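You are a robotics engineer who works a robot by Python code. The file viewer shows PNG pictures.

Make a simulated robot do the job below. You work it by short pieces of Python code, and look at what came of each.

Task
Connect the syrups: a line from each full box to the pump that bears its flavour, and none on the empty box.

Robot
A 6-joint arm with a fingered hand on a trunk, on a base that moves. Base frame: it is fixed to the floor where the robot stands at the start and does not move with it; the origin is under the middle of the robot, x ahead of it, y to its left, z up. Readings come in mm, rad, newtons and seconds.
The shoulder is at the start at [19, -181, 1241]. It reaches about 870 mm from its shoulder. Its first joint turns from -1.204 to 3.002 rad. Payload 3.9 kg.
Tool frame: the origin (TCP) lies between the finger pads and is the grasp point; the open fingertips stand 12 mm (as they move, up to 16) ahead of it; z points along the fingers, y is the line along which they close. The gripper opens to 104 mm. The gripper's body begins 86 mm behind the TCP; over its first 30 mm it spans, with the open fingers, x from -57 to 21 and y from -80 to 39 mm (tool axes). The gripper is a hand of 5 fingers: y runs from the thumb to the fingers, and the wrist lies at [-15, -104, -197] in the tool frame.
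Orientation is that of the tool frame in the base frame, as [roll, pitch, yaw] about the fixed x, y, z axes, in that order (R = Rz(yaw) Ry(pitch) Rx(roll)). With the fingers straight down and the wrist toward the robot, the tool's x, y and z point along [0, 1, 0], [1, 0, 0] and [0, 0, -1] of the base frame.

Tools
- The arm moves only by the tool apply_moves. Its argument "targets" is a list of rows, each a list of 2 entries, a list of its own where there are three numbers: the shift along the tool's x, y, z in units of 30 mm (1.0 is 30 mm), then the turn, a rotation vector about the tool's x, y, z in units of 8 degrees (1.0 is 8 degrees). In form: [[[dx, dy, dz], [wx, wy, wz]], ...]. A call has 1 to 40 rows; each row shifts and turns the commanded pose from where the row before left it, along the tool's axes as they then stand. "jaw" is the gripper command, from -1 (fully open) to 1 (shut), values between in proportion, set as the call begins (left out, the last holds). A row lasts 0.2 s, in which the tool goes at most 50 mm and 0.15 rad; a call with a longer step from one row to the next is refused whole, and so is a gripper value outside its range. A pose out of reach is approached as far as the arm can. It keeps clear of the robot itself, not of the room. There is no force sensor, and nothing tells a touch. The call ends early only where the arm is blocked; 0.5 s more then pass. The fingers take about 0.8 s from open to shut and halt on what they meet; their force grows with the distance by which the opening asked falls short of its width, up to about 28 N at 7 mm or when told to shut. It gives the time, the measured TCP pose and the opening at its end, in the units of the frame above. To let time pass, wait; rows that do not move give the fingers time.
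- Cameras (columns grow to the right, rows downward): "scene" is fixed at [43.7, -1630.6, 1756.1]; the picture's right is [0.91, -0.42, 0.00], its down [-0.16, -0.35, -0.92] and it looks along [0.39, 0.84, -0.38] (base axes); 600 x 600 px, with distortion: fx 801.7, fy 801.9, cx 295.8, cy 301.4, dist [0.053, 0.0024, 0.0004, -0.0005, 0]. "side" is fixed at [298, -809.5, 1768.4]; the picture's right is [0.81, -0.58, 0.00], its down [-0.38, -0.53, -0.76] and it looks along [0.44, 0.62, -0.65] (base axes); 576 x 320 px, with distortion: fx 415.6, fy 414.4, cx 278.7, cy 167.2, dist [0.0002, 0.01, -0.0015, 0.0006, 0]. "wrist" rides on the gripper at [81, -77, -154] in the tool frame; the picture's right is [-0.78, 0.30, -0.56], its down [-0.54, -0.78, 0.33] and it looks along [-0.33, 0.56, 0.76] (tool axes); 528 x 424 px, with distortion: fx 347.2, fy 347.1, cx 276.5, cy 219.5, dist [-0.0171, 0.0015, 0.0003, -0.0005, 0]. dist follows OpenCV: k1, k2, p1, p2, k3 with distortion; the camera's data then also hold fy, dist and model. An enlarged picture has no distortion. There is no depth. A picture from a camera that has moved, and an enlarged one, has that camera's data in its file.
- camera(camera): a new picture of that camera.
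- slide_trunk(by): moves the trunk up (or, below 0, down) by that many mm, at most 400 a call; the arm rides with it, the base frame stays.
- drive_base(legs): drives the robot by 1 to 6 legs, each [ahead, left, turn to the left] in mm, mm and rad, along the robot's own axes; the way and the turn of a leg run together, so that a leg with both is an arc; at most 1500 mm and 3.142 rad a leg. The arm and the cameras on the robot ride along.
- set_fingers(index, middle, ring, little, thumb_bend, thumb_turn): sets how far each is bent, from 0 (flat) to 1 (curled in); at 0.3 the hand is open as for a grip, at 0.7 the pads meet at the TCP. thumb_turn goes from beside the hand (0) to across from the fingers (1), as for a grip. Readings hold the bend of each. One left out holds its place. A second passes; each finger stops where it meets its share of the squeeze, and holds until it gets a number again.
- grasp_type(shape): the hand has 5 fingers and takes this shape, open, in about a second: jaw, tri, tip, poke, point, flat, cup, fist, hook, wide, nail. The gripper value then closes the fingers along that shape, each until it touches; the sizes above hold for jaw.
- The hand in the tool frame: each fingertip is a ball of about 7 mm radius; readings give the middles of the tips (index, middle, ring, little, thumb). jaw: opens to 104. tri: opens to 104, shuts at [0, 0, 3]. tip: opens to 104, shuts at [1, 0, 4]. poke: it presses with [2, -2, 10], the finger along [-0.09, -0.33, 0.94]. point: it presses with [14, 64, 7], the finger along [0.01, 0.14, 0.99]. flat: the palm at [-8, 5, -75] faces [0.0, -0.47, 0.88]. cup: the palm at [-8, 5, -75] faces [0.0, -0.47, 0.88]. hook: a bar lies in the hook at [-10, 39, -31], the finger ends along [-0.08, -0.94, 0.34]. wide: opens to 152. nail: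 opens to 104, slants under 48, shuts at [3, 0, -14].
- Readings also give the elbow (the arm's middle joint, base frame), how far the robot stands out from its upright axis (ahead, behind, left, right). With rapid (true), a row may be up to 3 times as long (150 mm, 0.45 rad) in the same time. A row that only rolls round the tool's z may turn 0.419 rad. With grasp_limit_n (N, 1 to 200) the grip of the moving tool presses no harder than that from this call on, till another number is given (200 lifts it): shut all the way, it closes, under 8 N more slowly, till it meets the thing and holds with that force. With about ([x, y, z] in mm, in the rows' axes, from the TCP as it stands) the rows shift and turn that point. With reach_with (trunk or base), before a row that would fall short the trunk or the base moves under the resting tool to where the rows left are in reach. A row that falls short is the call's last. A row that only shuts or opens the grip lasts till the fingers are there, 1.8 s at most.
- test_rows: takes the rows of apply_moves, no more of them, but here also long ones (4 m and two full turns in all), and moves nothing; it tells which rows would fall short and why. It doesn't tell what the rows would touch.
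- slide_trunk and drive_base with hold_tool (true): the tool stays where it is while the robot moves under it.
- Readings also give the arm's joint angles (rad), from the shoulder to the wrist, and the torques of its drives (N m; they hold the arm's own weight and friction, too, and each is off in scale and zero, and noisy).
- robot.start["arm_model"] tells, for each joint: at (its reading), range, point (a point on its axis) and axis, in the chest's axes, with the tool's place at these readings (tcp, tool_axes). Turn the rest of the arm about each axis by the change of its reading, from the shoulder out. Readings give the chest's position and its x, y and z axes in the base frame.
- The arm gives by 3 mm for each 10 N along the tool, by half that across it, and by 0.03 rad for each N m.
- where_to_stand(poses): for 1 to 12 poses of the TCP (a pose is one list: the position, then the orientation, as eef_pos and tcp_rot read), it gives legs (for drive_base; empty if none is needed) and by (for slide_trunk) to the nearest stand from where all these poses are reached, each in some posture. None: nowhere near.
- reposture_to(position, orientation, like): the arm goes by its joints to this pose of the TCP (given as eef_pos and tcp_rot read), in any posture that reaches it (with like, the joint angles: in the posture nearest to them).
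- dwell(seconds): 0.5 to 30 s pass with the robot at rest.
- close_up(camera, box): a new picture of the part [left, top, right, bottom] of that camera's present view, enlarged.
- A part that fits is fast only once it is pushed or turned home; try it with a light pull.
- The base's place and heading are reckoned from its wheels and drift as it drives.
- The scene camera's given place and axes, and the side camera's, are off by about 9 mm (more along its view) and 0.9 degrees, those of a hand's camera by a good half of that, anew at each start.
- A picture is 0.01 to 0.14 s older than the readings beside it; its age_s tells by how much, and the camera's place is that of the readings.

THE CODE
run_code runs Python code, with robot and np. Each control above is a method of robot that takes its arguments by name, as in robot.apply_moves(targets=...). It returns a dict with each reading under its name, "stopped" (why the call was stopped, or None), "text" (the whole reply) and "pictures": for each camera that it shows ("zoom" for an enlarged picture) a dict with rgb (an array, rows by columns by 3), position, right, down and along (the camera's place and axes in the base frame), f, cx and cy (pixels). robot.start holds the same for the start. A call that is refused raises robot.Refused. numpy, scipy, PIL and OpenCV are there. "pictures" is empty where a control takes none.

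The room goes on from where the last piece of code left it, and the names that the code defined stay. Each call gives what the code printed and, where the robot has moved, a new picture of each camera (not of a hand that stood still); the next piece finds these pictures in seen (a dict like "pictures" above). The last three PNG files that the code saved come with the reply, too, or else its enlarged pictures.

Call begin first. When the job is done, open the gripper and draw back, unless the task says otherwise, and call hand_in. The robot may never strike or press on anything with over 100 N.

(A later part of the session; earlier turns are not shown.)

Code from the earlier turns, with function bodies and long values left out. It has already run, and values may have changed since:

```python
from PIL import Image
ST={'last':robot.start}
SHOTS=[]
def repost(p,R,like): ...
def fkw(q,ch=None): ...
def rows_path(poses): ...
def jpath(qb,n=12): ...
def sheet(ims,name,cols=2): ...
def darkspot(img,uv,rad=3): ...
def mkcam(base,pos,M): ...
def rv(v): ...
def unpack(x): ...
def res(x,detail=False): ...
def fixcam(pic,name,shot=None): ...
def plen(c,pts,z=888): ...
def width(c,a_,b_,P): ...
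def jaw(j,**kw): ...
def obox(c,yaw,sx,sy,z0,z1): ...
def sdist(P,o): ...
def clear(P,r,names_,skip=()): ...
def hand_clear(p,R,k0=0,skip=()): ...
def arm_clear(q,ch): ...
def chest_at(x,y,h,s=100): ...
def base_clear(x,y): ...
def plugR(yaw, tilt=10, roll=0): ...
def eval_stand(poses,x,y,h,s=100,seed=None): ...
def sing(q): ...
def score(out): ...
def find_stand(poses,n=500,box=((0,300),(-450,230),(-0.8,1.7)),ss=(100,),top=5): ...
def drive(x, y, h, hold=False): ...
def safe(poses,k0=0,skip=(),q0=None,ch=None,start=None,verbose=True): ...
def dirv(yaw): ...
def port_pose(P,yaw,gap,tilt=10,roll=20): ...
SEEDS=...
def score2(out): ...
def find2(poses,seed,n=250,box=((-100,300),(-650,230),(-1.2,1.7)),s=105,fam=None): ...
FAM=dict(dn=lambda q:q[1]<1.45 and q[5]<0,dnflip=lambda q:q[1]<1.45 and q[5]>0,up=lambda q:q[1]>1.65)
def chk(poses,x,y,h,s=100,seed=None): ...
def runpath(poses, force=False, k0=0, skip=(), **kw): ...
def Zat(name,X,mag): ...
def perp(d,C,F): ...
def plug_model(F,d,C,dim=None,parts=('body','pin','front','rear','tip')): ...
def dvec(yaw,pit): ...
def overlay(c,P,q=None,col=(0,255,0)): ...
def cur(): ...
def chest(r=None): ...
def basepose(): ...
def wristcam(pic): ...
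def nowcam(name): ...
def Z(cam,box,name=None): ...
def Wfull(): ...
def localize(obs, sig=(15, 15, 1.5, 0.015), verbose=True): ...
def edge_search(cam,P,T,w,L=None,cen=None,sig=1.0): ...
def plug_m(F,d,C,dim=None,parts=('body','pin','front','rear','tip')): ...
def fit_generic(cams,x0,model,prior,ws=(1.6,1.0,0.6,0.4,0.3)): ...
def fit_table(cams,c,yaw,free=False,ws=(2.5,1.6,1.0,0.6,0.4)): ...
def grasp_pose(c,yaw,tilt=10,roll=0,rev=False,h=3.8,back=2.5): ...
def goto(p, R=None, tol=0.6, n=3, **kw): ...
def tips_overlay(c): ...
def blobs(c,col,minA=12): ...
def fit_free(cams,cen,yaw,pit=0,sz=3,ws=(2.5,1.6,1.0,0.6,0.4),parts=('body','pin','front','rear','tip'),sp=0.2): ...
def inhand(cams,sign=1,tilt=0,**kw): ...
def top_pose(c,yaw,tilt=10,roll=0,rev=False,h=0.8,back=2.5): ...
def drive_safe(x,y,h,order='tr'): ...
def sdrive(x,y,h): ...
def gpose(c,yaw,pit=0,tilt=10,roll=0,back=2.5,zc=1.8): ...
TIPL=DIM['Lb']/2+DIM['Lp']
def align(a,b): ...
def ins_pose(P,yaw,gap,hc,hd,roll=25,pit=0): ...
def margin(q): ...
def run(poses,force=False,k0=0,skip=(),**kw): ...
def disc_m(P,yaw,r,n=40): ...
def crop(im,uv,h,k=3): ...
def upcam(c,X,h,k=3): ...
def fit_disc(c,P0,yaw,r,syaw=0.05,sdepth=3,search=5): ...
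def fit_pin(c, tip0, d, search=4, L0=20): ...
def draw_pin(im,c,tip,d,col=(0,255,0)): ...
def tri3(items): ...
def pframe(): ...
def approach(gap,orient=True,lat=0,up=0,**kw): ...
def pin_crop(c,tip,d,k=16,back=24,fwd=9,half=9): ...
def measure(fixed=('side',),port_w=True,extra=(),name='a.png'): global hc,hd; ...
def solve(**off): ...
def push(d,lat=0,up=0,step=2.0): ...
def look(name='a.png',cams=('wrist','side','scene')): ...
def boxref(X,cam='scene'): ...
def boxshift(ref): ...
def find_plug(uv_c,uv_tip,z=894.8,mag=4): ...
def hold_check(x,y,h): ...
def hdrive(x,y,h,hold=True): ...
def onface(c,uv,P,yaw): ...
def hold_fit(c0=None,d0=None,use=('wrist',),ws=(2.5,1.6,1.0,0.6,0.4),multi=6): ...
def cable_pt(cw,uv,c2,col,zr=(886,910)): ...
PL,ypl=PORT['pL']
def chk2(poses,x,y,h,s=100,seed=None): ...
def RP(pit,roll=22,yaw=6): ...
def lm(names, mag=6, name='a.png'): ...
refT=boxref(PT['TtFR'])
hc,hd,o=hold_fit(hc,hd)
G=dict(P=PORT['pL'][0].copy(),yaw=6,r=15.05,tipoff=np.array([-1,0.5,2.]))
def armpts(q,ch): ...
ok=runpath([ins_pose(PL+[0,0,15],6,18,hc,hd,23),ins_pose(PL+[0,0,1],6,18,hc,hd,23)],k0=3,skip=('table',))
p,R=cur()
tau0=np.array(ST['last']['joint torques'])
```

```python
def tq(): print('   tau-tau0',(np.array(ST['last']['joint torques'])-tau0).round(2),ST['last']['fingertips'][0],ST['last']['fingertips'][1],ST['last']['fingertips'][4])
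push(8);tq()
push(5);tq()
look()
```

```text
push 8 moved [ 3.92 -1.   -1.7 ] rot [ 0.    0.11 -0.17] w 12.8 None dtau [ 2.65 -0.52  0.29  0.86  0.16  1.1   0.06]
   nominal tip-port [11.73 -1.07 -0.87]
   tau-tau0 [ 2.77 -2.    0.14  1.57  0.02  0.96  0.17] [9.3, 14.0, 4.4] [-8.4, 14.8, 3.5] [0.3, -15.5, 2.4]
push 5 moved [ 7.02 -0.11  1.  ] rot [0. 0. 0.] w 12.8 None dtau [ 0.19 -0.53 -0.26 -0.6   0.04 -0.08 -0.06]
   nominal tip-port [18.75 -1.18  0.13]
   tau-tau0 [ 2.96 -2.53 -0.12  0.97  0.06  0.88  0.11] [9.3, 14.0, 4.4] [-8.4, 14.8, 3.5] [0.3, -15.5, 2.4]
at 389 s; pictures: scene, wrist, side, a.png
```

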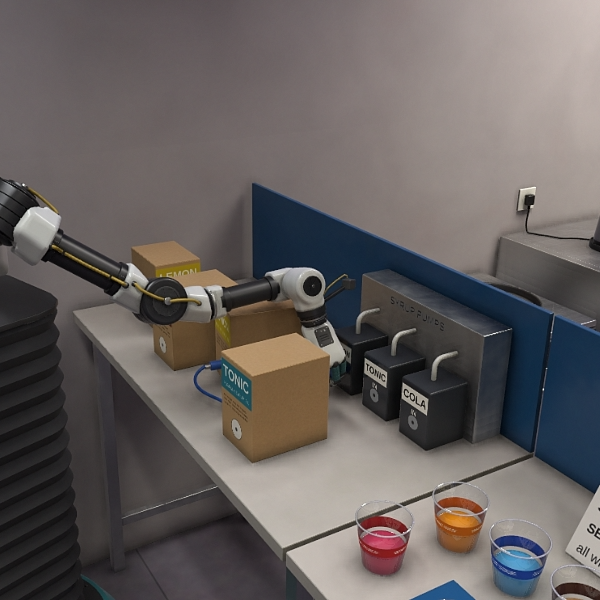

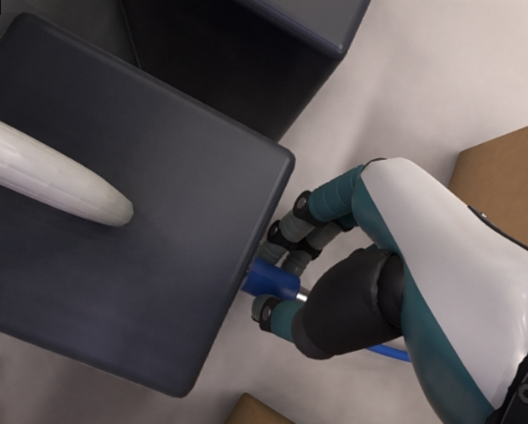

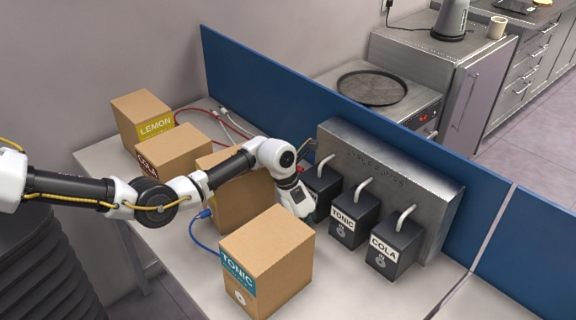

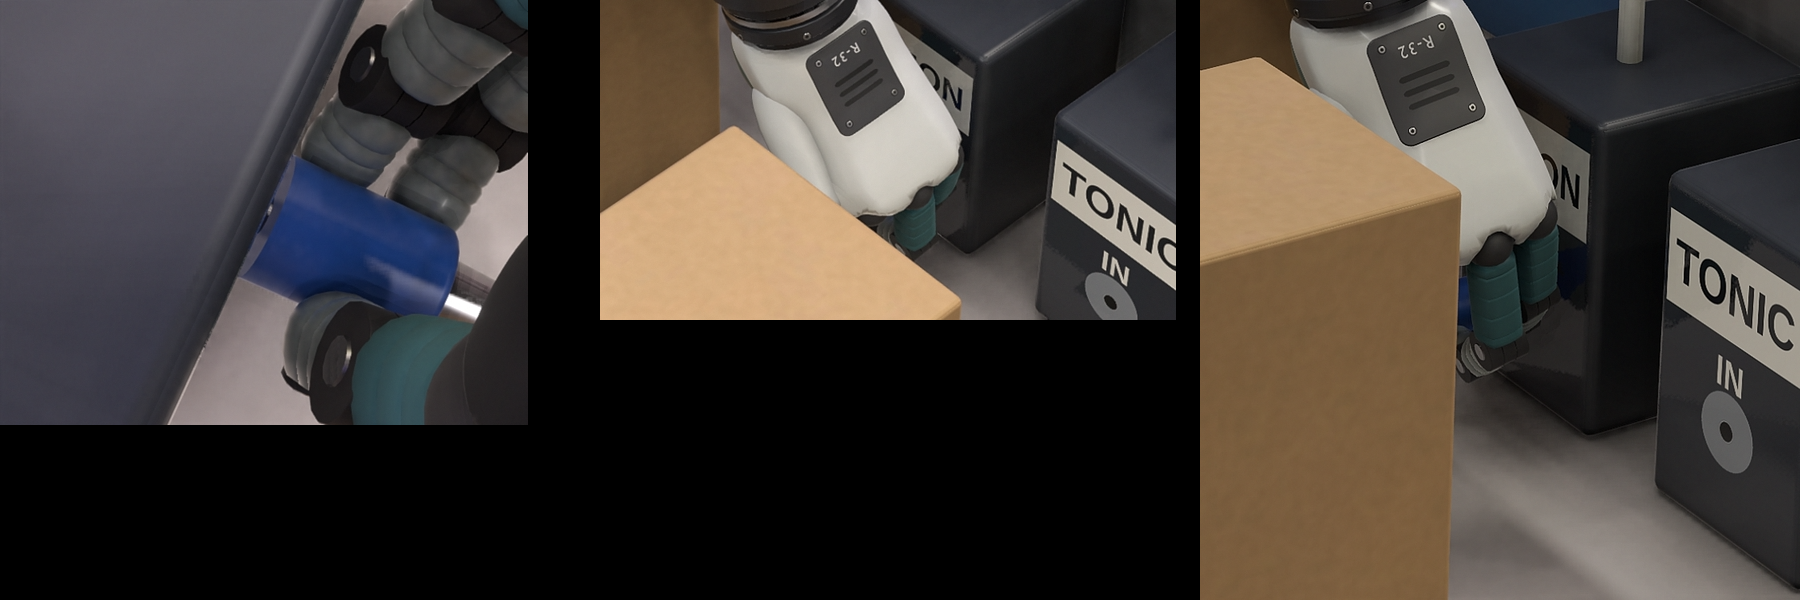

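```python
push(5,lat=0.5);tq()
push(4);tq()
look()
```

```text
push 5 moved [0.42 0.16 0.3 ] rot [0.01 0.29 0.11] w 12.8 None dtau [ 1.84 -0.64  0.12  1.43  0.06  1.31  0.2 ]
   nominal tip-port [19.17 -0.93  0.2 ]
   tau-tau0 [ 4.8  -3.17  0.    2.4   0.12  2.19  0.31] [9.3, 14.0, 4.4] [-8.4, 14.8, 3.5] [-0.9, -14.9, 2.0]
push 4 moved [ 3.51 -0.06 -0.7 ] rot [ 0.06  0.23 -0.05] w 13.0 None dtau [ 1.89 -0.12  0.09  1.17  0.02  0.75  0.11]
   nominal tip-port [22.67 -1.02 -0.68]
   tau-tau0 [ 6.69 -3.29  0.09  3.57  0.14  2.94  0.42] [9.3, 14.0, 4.4] [-9.9, 15.2, 4.1] [-1.8, -14.8, 2.6]
at 391 s; pictures: scene, wrist, side, a.png
```

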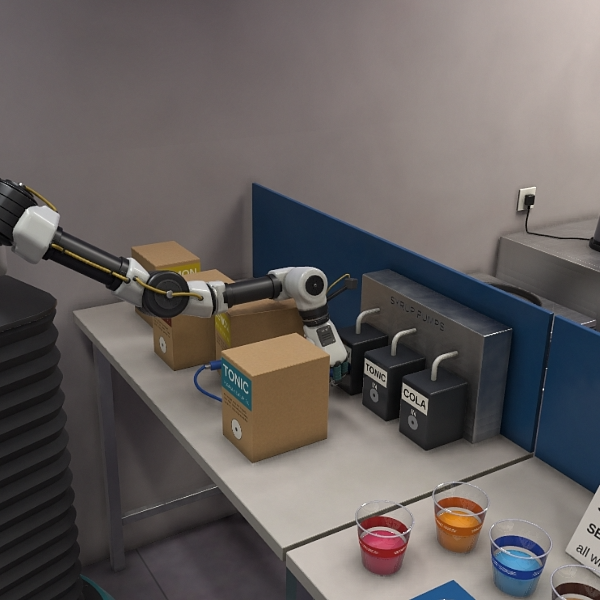

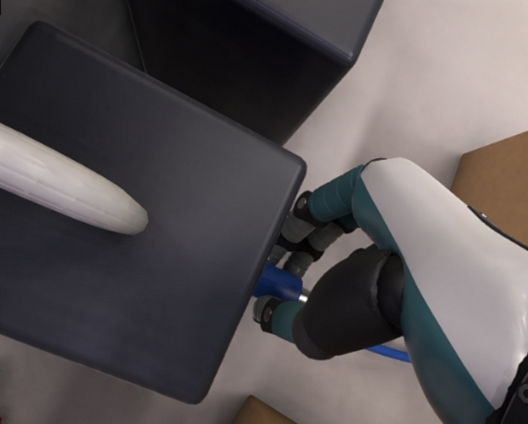

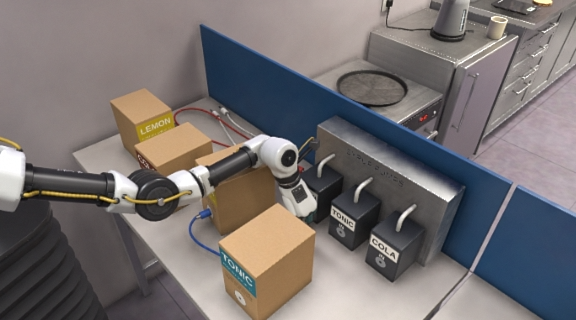

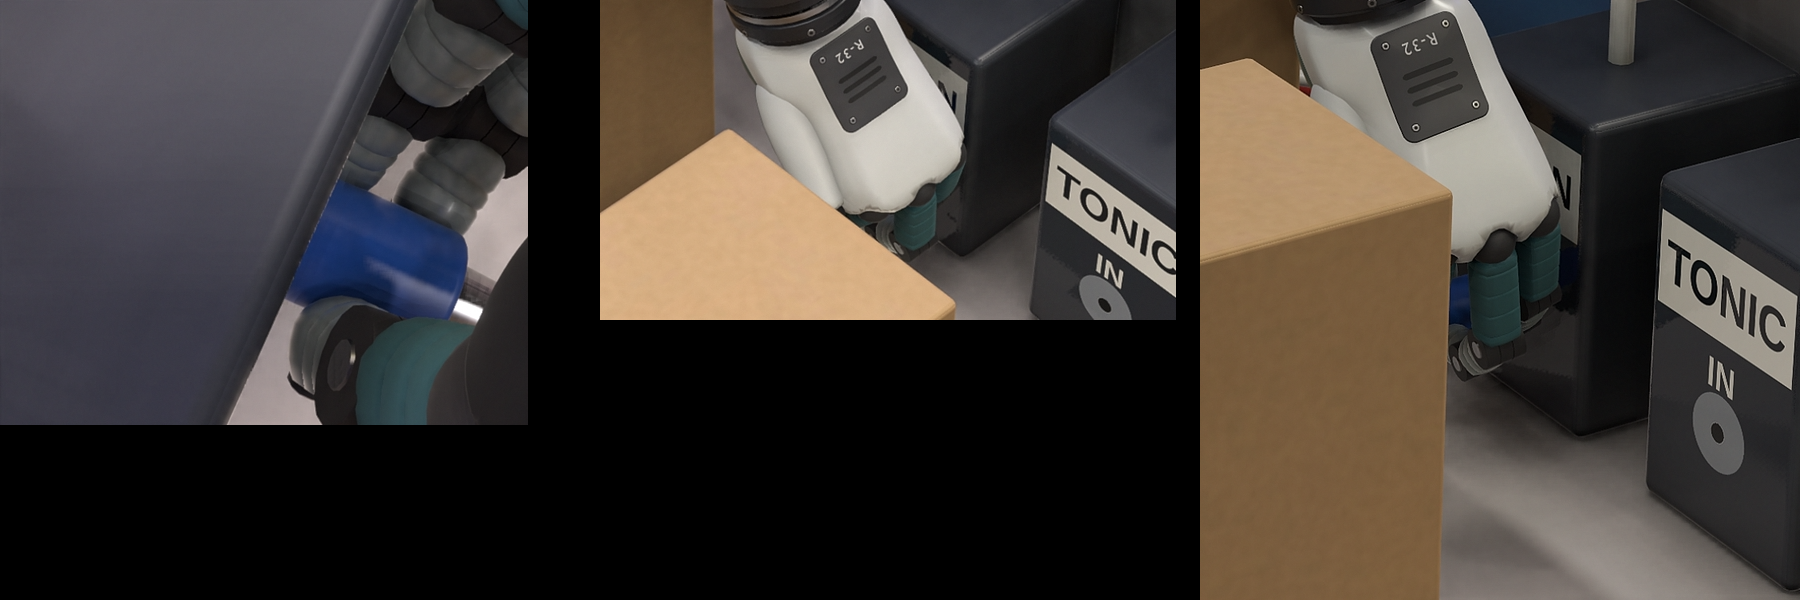

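```python
push(4);tq()
push(3);tq()
look()
```

```text
push 4 moved [ 4.02 -1.01  0.6 ] rot [-0.   -0.17  0.  ] w 12.9 None dtau [-0.74 -0.87 -0.05 -1.12  0.08 -0.47 -0.04]
   nominal tip-port [26.7  -2.03  0.06]
   tau-tau0 [ 5.95 -4.16  0.04  2.45  0.22  2.47  0.38] [9.3, 14.0, 4.4] [-9.7, 15.7, 2.7] [-2.6, -15.2, 3.7]
push 3 moved [ 3.74  0.22 -0.3 ] rot [-0.11 -0.06 -0.02] w 12.9 None dtau [ 0.09  0.2  -0.05  0.22 -0.02  0.    0.02]
   nominal tip-port [30.44 -1.83 -0.21]
   tau-tau0 [ 6.04 -3.96 -0.01  2.67  0.2   2.47  0.4 ] [8.7, 13.1, 4.5] [-9.7, 15.7, 2.7] [-2.6, -15.2, 3.7]
at 392 s; pictures: scene, wrist, side, a.png
```

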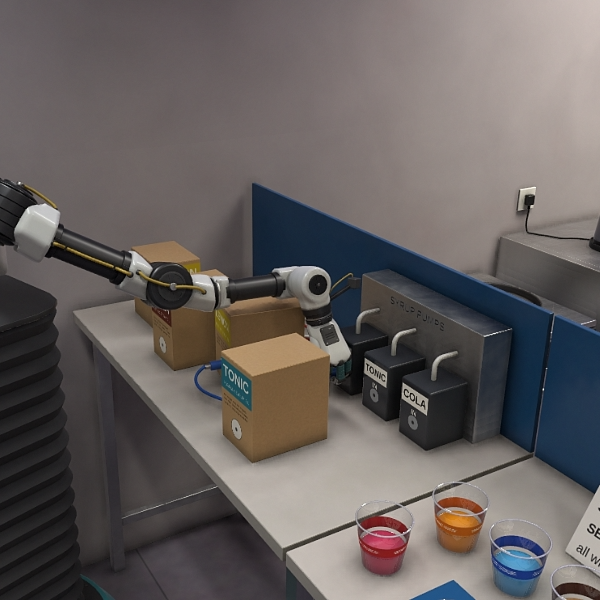

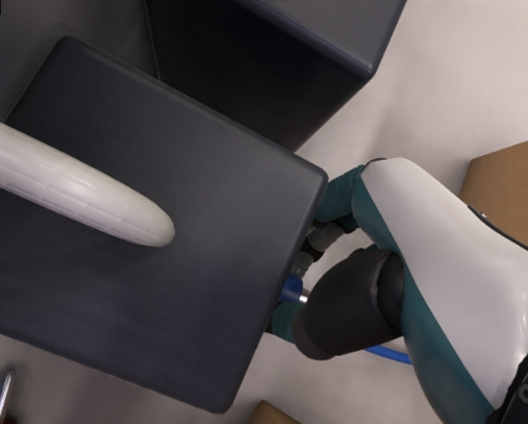

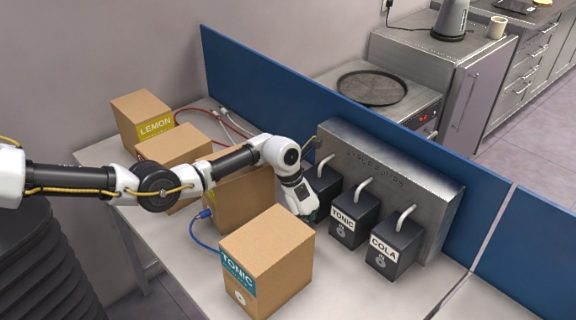

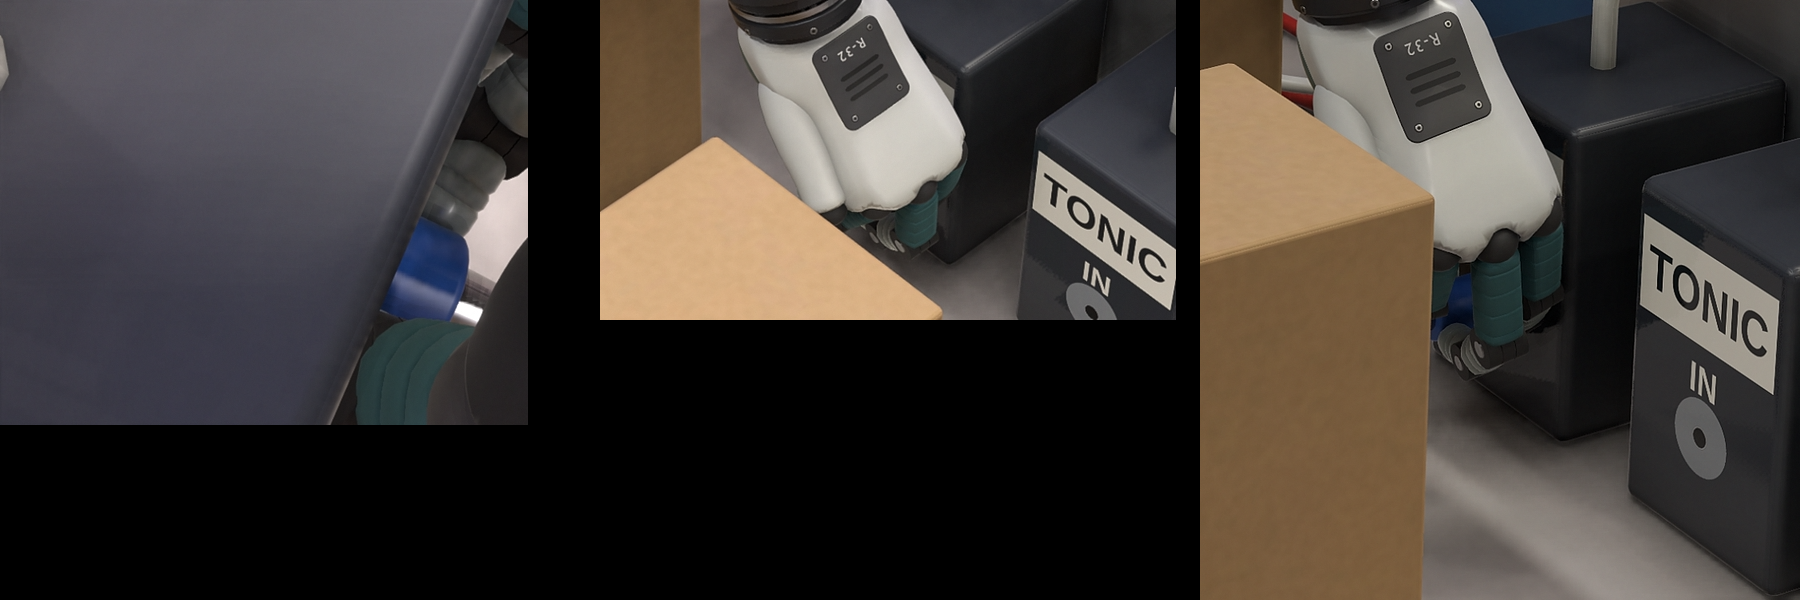

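```python
push(3,lat=0.6);tq()
if ST['last']['joint torques'][5]-tau0[5]<3.2: push(2.5);tq()
look()
```

```text
push 3 moved [1.36 1.47 0.  ] rot [0.06 0.11 0.07] w 13.0 None dtau [ 1.49  0.04  0.1   1.21 -0.01  0.86  0.08]
   nominal tip-port [31.79 -0.3  -0.29]
   tau-tau0 [ 7.53 -3.92  0.09  3.88  0.19  3.33  0.48] [8.7, 13.1, 4.5] [-9.4, 14.1, 2.8] [-2.6, -15.2, 3.7]
at 393 s; pictures: scene, wrist, side, a.png
```

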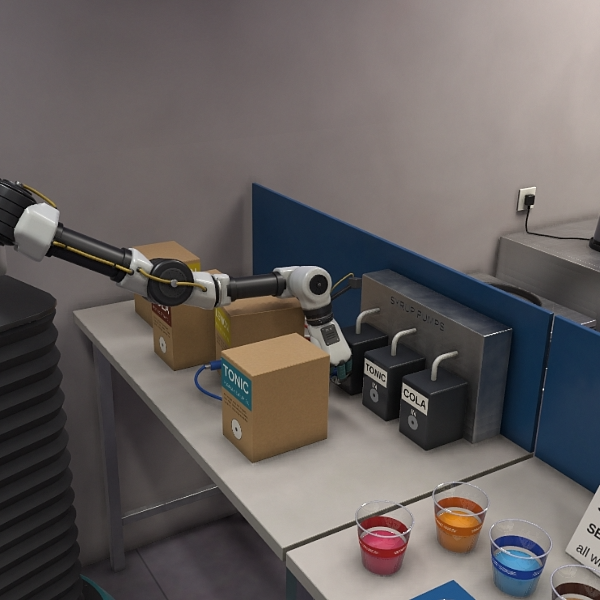

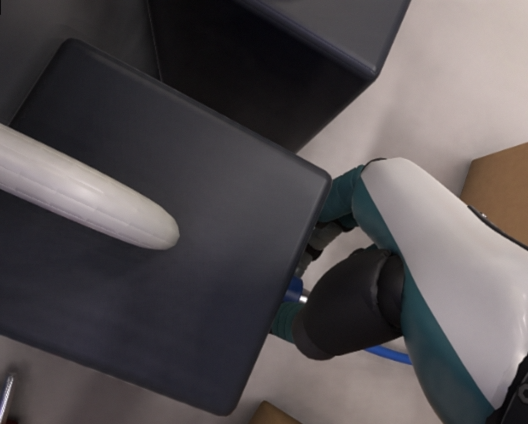

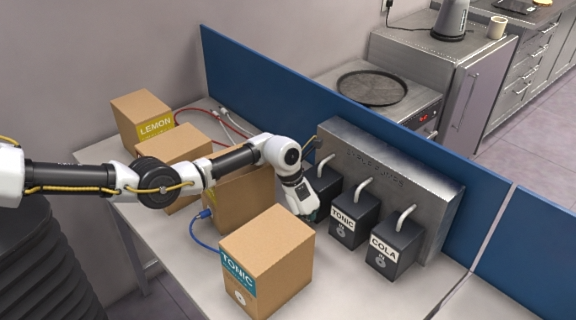

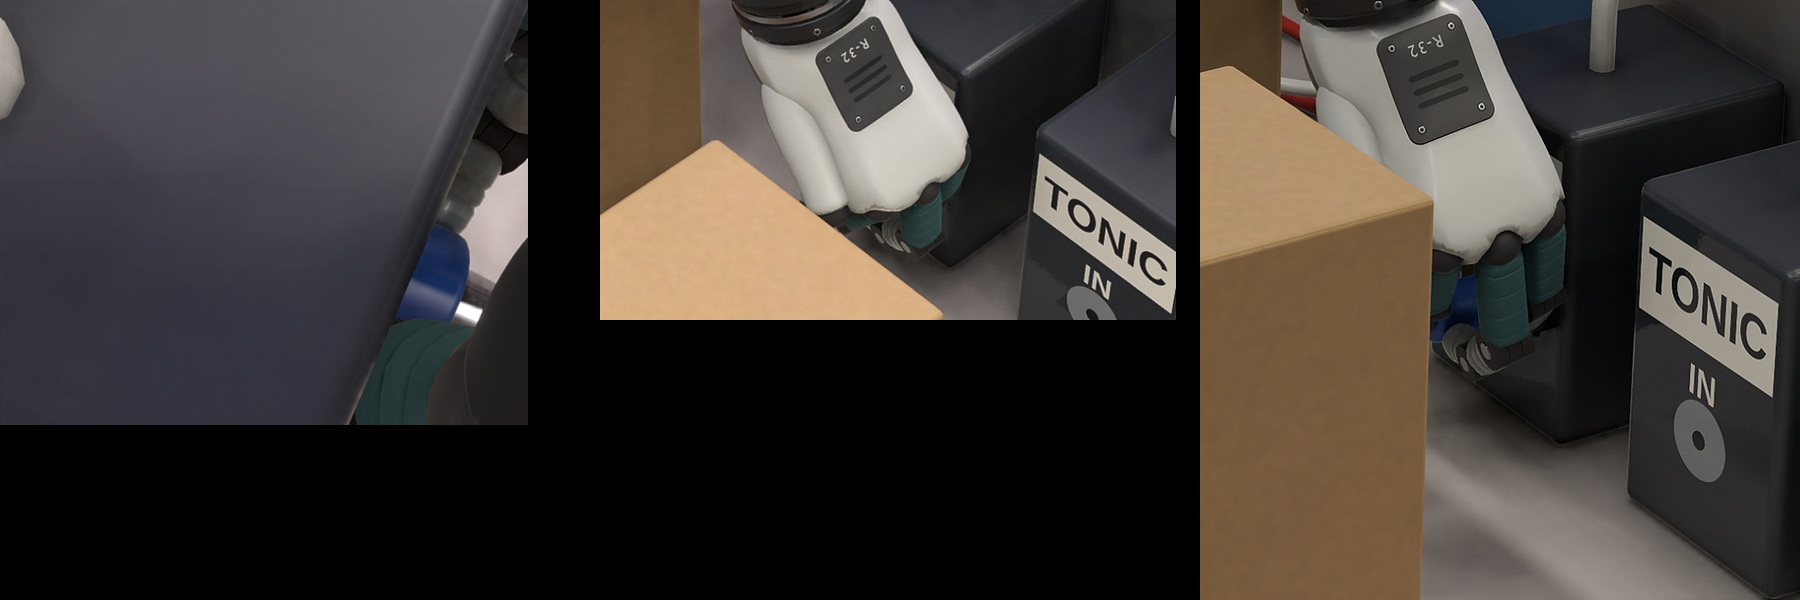

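```python
push(2.2);tq()
for k in range(7):
    if ST['last']['joint torques'][5]-tau0[5]<0.6: break
    push(-2.2);tq()
look()
```

```text
push 2.2 moved [ 1.66 -2.48  0.2 ] rot [ 0.    0.23 -0.23] w 12.5 None dtau [ 0.6  -0.91 -0.07  0.38  0.04  0.09  0.01]
   nominal tip-port [33.44 -2.97 -0.28]
   tau-tau0 [ 8.13 -4.83  0.02  4.26  0.23  3.42  0.49] [8.6, 12.7, 4.4] [-9.5, 14.4, 3.8] [-2.4, -15.7, 3.2]
push -2.2 moved [0.13 0.29 0.1 ] rot [-0.01 -0.34 -0.11] w 13.2 None dtau [-1.88  0.13 -0.13 -0.66  0.38 -0.8  -0.12]
   nominal tip-port [33.58 -2.77  0.1 ]
   tau-tau0 [ 6.25 -4.7  -0.11  3.6   0.61  2.62  0.37] [7.5, 14.3, 4.5] [-9.5, 14.4, 3.8] [-2.5, -14.9, 3.3]
push -2.2 moved [-0.49  0.15  0.1 ] rot [-0.11 -0.11  0.21] w 13.3 None dtau [-1.5   1.01 -0.16 -1.18 -0.19 -1.01 -0.1 ]
   nominal tip-port [33.1  -2.46  0.28]
   tau-tau0 [ 4.75 -3.69 -0.27  2.42  0.42  1.61  0.27] [7.9, 14.0, 3.8] [-9.5, 14.4, 3.8] [-2.2, -15.3, 3.7]
push -2.2 moved [0.07 1.7  0.3 ] rot [-0.   -0.11 -0.06] w 13.3 None dtau [-0.32  0.28  0.17 -0.45 -0.06 -0.47 -0.03]
   nominal tip-port [33.17 -0.8   0.67]
   tau-tau0 [ 4.43 -3.41 -0.1   1.97  0.36  1.14  0.24] [7.9, 14.0, 3.8] [-9.5, 14.4, 3.8] [-2.2, -15.3, 3.7]
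push -2.2 moved [-0.81  0.89 -0.4 ] rot [ 0.05 -0.06  0.13] w 13.3 None dtau [-1.94 -0.05 -0.01 -0.84  0.16 -0.77 -0.11]
   nominal tip-port [32.36  0.19  0.32]
   tau-tau0 [ 2.49 -3.46 -0.11  1.13  0.52  0.37  0.13] [7.9, 14.0, 3.8] [-9.5, 14.4, 3.8] [-1.6, -14.7, 3.2]
at 397 s; pictures: scene, wrist, side, a.png
```

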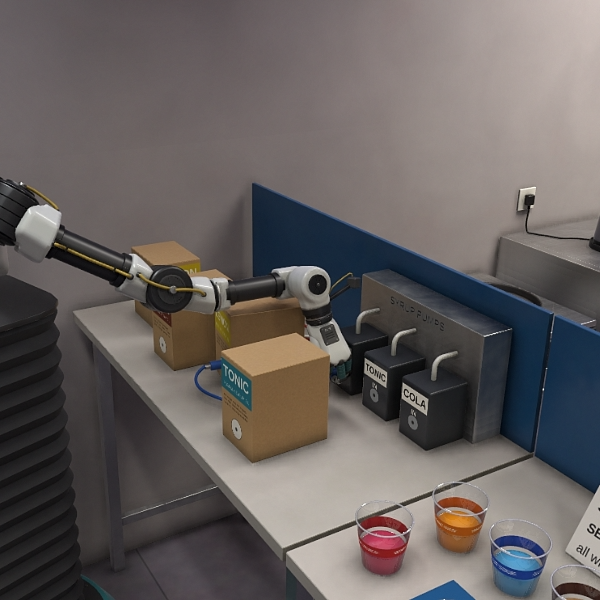

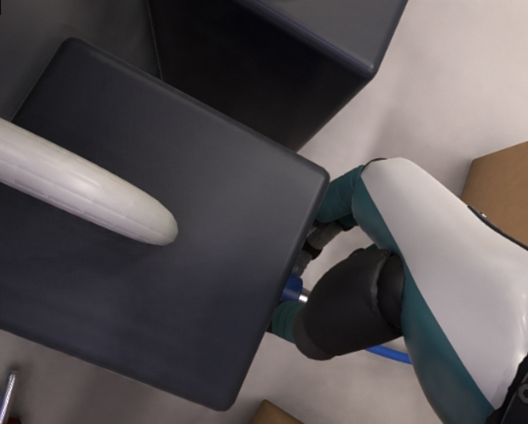

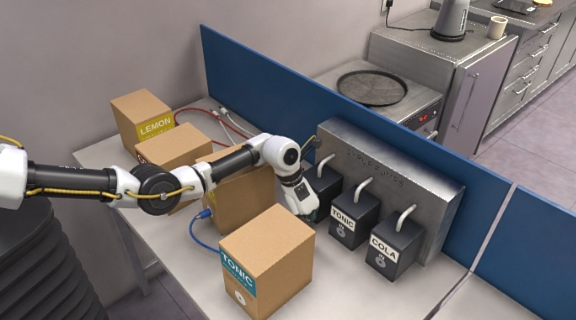

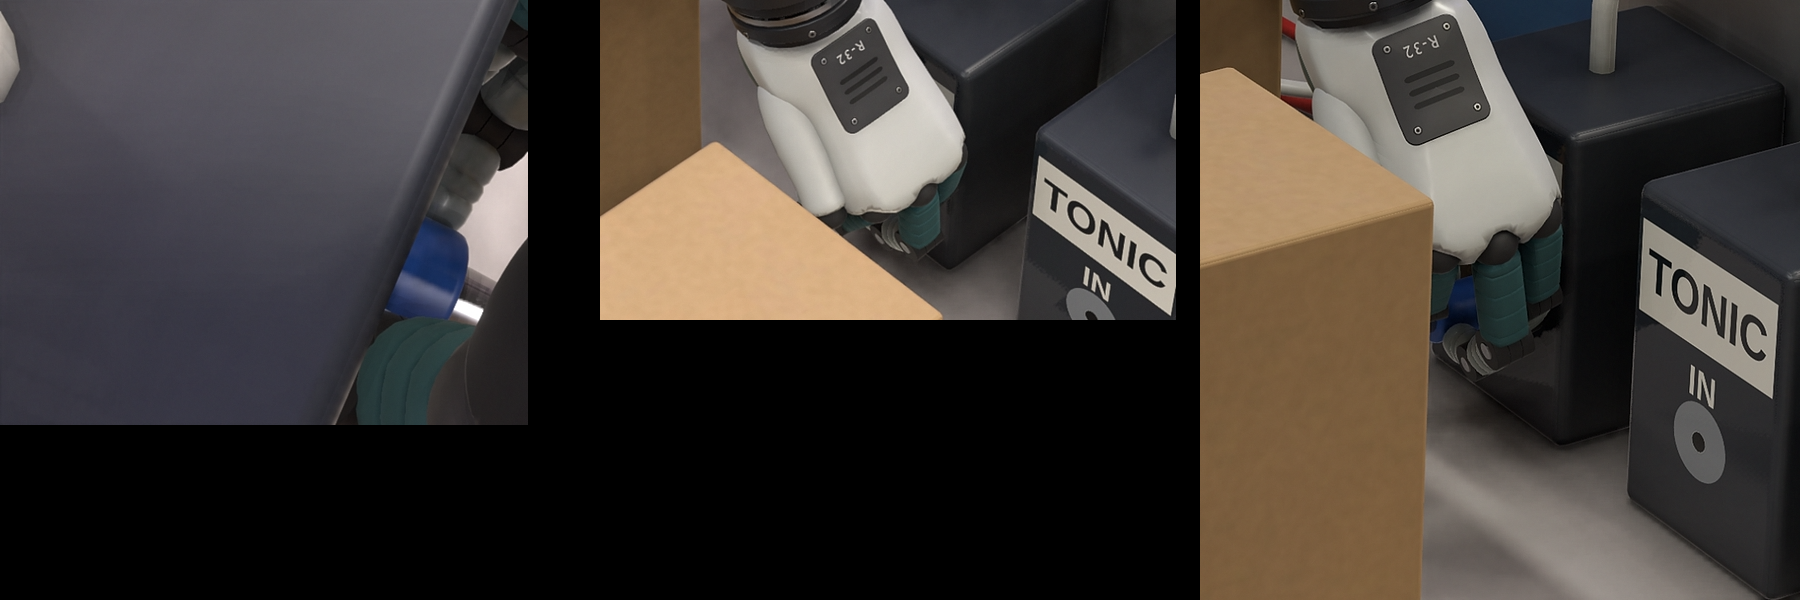

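```python
jaw(0.2)
p,R=cur()
ok=runpath([(p-6*dirv(6)+[0,0,8],R),(p-14*dirv(6)+[0,0,45],R),(p-45*dirv(6)+10*dirv(96)+[0,0,75],R)],k0=3,skip=('table','pL'))
sheet([Zat('wrist',PL-15*dirv(6),4)['rgb'],Zat('scene',PL,6)['rgb'],Zat('side',PL,6)['rgb']],'a.png',3)
```

```text
jaw 0.2 w 40.8 [0.54, 0.54, 0.95, 0.96, 0.55, 1.0] [[9.2, 27.1, 4.2], [-8.5, 27.9, 4.5], [-24.8, -7.5, -56.0], [-37.1, -7.9, -60.8], [-0.3, -28.9, 3.1]]
[ 784. -186. 1004.] err 0.0 marg 0.25 sing 83 [ 0.63  0.53  1.24  0.17 -1.76  1.77] (16.6, 'palm2', 'tonic') (43.3, 'fore', 'lemon')
t 401.3 pos [ 777.1 -201.2 1004.3] rot [-2.725 -0.204 -0.02 ] w 40.7 stop None
   err [ 0.283 -0.902 -0.8  ] [0.623, 0.527, 0.0, 1.262, 0.169, -1.77, 1.777]
at 401 s; pictures: scene, wrist, side, a.png
```

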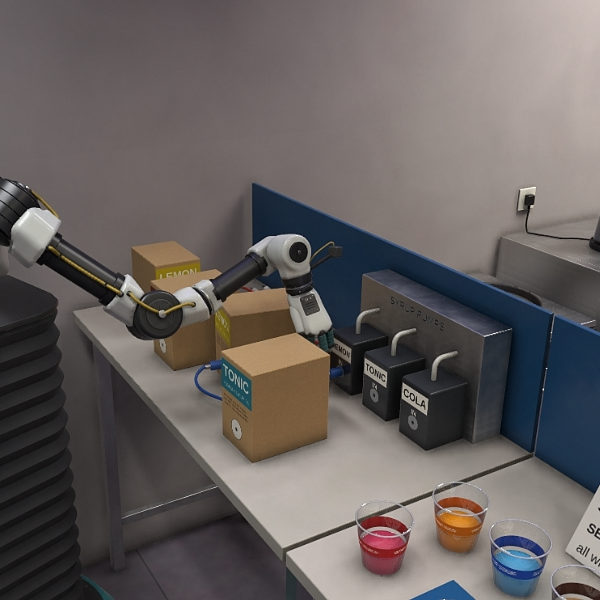

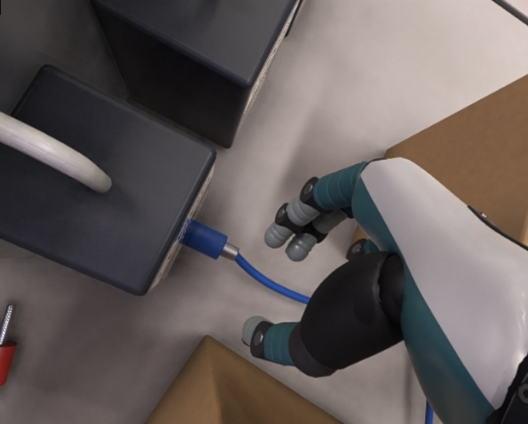

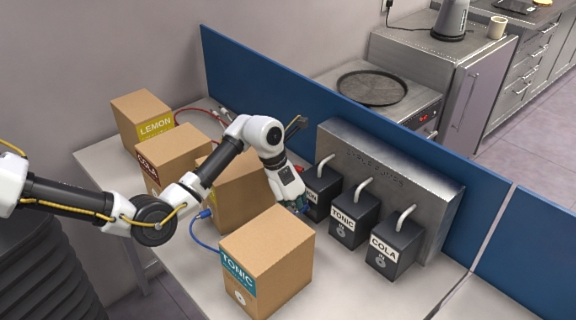

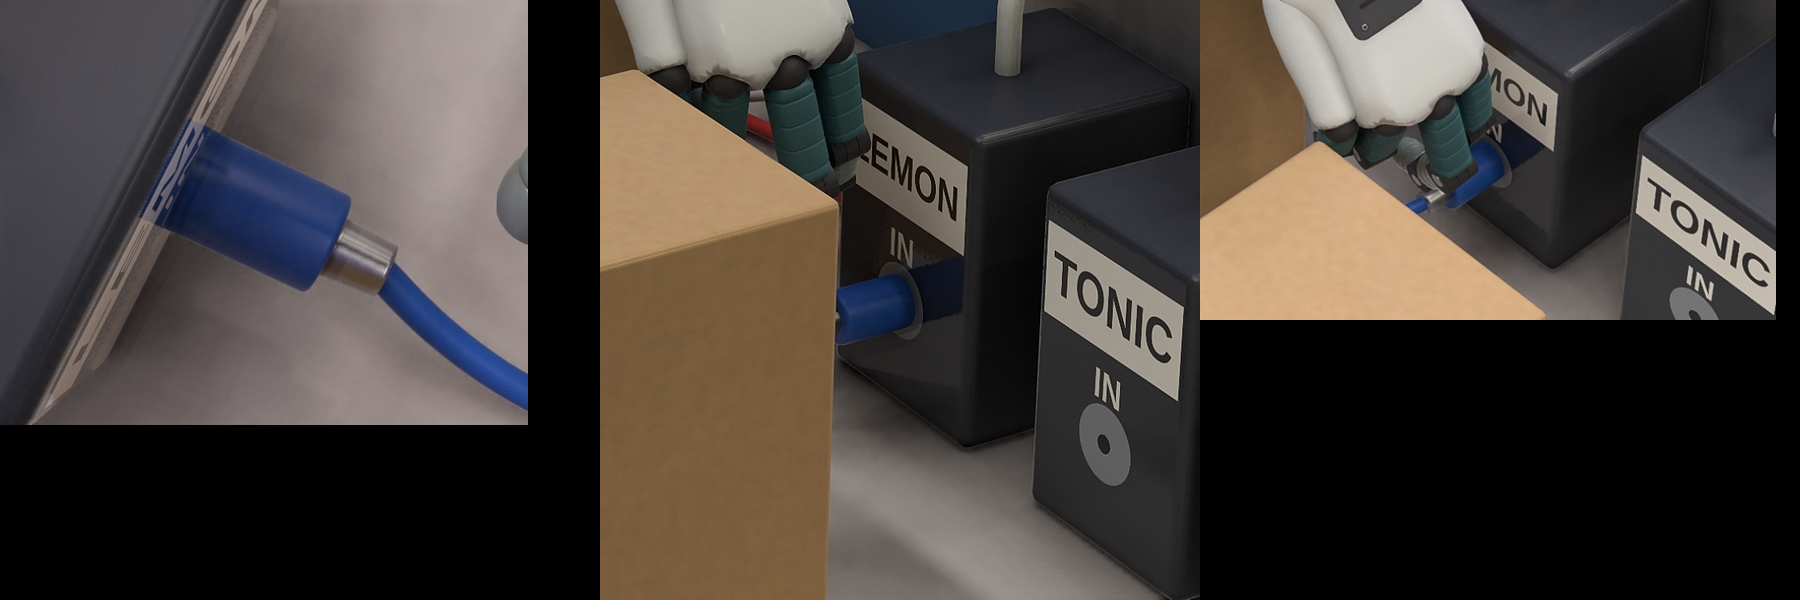

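```python
p,R=cur()
R2=plugR(30,25,15)
ok=runpath([(p+[-5,3,50],R),(p+[-5,5,105],plugR(6,22,20)),(np.array([800,-120,1130.]),plugR(45,15,0))],k0=0)
c=Z('side',[150,90,330,190]);Image.fromarray(c['rgb']).resize((1152,640),Image.LANCZOS).save('a.png')
print(len(SHOTS))
```

```text
[ 800. -120. 1130.] err 0.0 marg 0.10 sing 93 [ 0.7   0.41  1.54 -0.11 -1.71  1.06] (42.3, 'tt', 'lemon') (72.9, 'el', 'lemon')
t 404.1 pos [ 793.6 -133.6 1131.8] rot [ 3.141 -0.264  0.788] w 40.7 stop None
   err [0.226 0.894 0.36 ] [0.696, 0.4, 0.0, 1.555, -0.112, -1.726, 1.051]
18
at 404 s; pictures: scene, wrist, side, a.png
```

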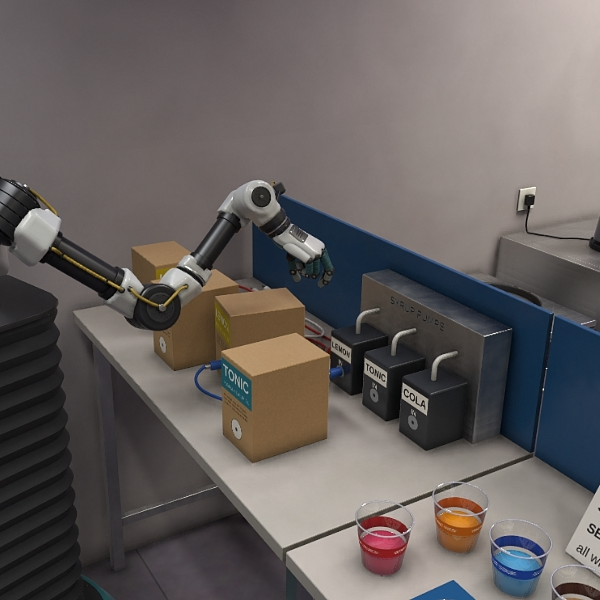

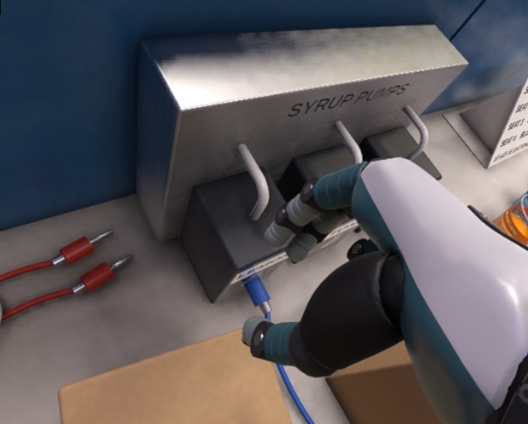

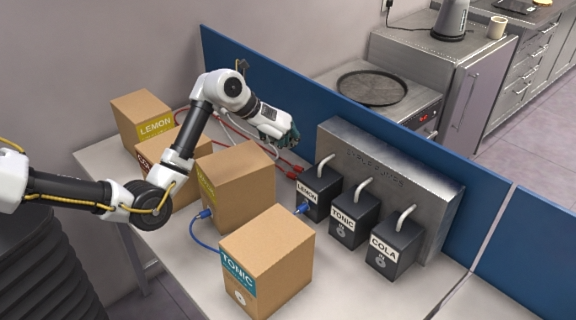

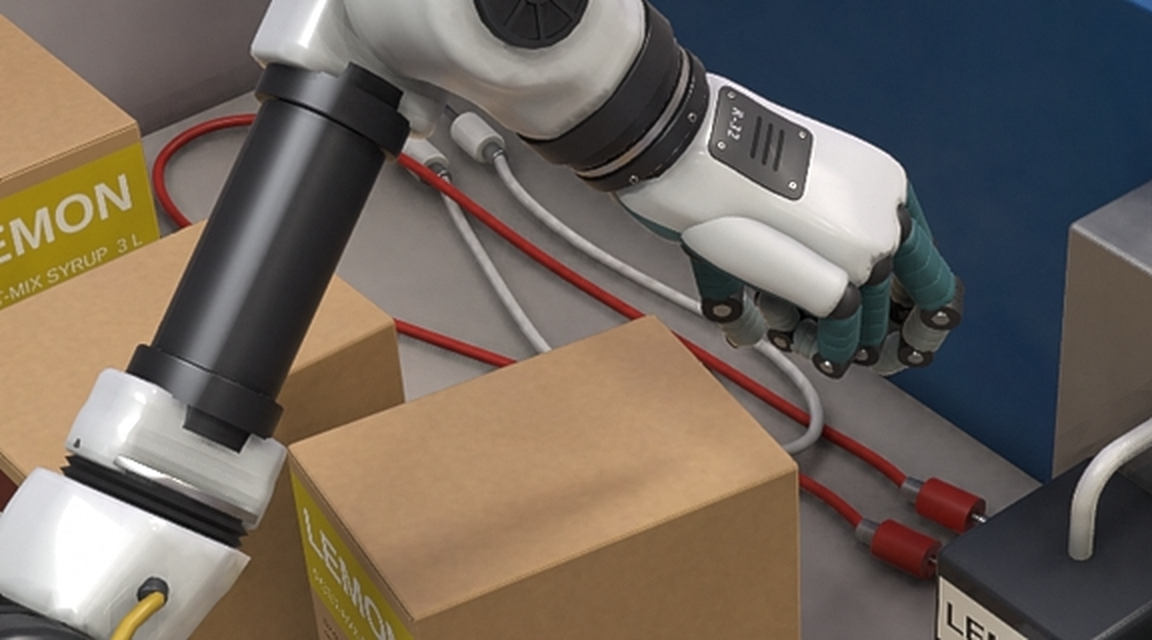

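```python
W1=np.array([892,424,894.8]);R1=np.array([908,-37,894.8]);R2c=np.array([950,-22,894.8])
tests={'W1':[gpose(W1,100,0,10,0)],'W1r8':[gpose(W1,100,0,10,8)],'pinch':[grasp_pose([858,250],90,0,10)],'R1rev':[grasp_pose(R1,-85,0,12,True)]}
for k,ps in tests.items():
    print(k,hand_clear(*ps[0],3,('table',)))
    r_=find2(ps,SEEDS['dn'],n=150,box=((0,260),(-200,235),(0.0,1.7)),s=100,fam=FAM['dn'])
```

```text
W1 (14.5, 'pipM', 'part')
   [  0.67 175.62  53.35   1.73 100.  ]
       [-0.55  1.22  1.23  0.58 -0.7   1.83] (26.9, 'fore', 'far') 37
W1r8 (11.9, 'pipM', 'part')
   [  0.96 197.77 176.52   1.44 100.  ]
       [-0.38  1.15  1.44  0.67 -0.86  1.51] (41.3, 'el', 'cola') 48
pinch (65.3, 'pipI', 'part')
   [  0.45 218.57 -51.14   1.59 100.  ]
       [-0.37  1.16  1.54  0.66 -1.22  1.74] (18.2, 'fore', 'cola') 42
R1rev (16.4, 'wrist', 'lemon')
   [  0.16 158.69  26.41   0.51 100.  ]
       [ 1.01  0.27  0.35  0.06 -0.94  0.2 ] (6.5, 'fore', 'lemon') 15
at 404 s; pictures: none, as the robot has not moved
```

```python
ok=runpath([(np.array([790,0,1130.]),plugR(80,10,0))],k0=0)
if ok: ok=hdrive(130,100,0.95)
if ok: ok=runpath([(np.array([830,170,1110.]),plugR(96,5,0))],k0=0)
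cf=Wfull();Image.fromarray(cf['rgb']).resize((1056,848),Image.LANCZOS).save('a.png')
```

```text
[ 790.    0. 1130.] err 0.0 marg 0.30 sing 116 [ 0.76  0.23  1.55  0.01 -1.68  0.54] (50.0, 'tt', 'lemon') (69.0, 'el', 'cola')
t 406.5 pos [ 781.7  -13.3 1131.4] rot [ 3.14  -0.175  1.387] w 40.7 stop None
   err [-2.099  1.152 -0.04 ] [0.757, 0.213, 0.0, 1.571, -0.012, -1.686, 0.545]
hold check err 211.5 marg 0.23 sing 29 base 110 (66.6, 'up', 'tonic') [-0.33  1.75  2.23  1.09 -1.35  1.98]
NO DRIVE
at 406 s; pictures: scene, wrist, side, a.png
```

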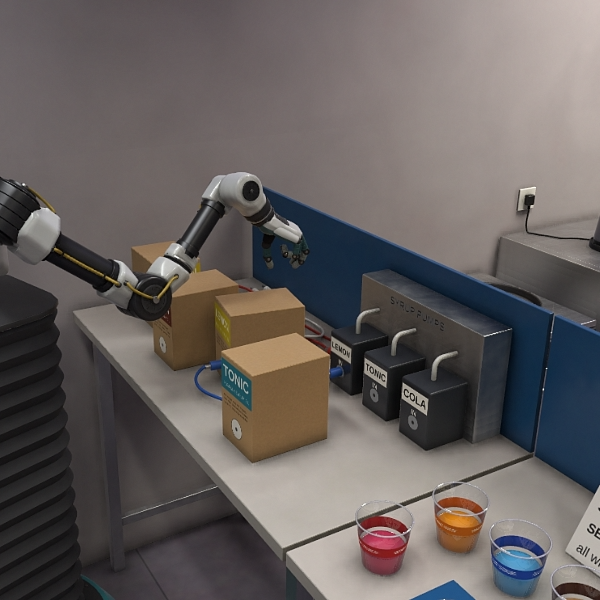

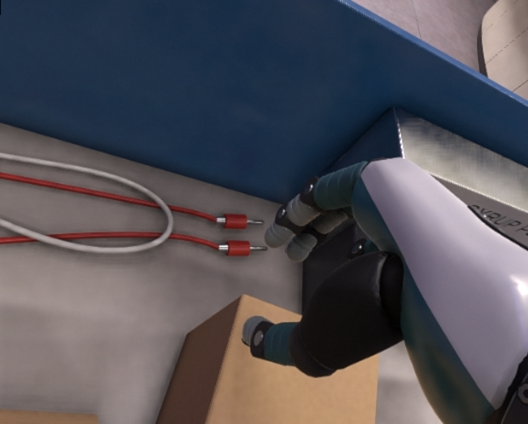

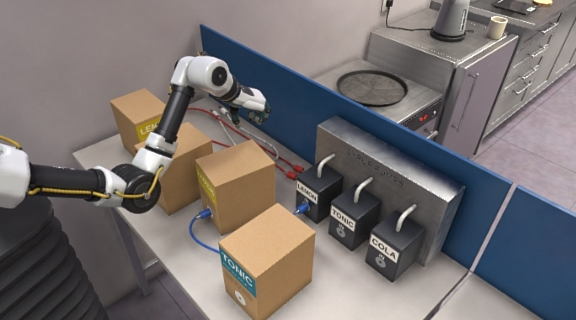

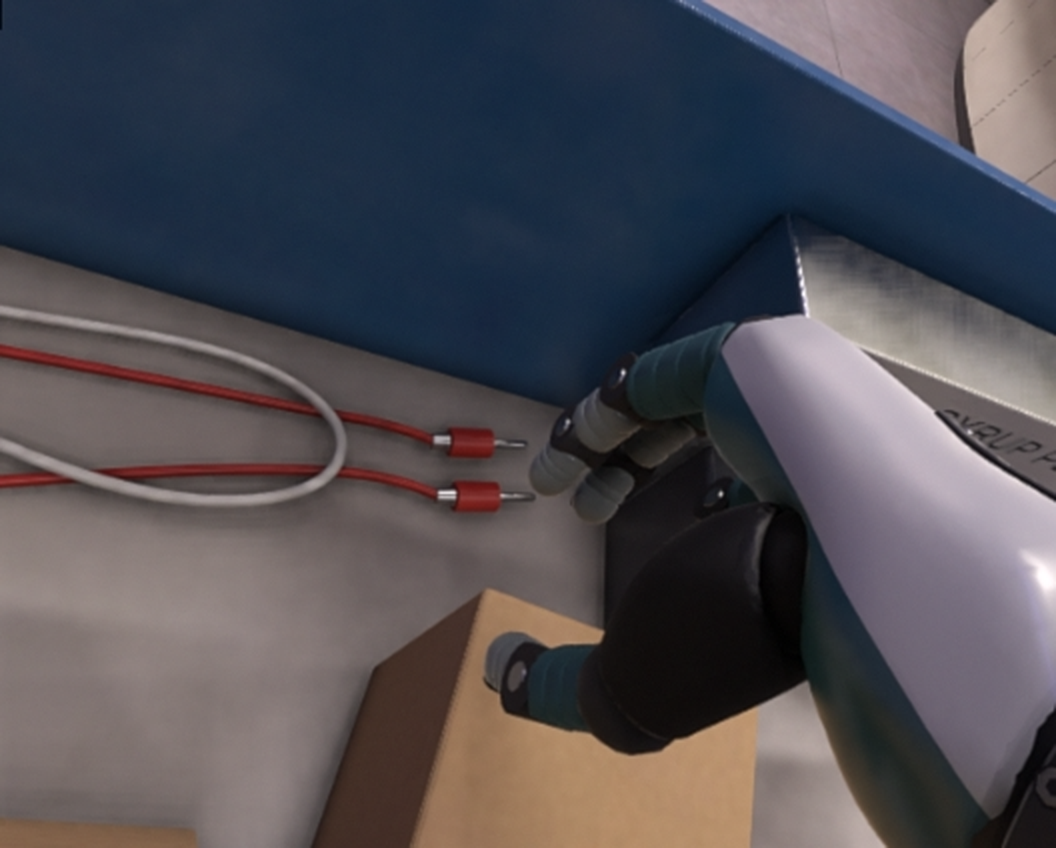

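```python
b=basepose();print(b)
ok=sdrive(b[0],b[1],0.8)
print(cur()[0])
if ok: ok=runpath([(np.array([790,270,1110.]),plugR(96,5,0))],k0=0)
cf=Wfull();Image.fromarray(cf['rgb']).resize((1056,848),Image.LANCZOS).save('a.png')
```

```text
[100.137  74.519   0.408]
drive check [(49.7, 'tm', 'lemon'), (16.6, 'up', 'cola')] 143
drive check [(49.7, 'tm', 'lemon'), (16.6, 'up', 'cola')] 143
NO DRIVE
[ 787.901    1.152 1129.96 ]
at 406 s; pictures: a.png
```

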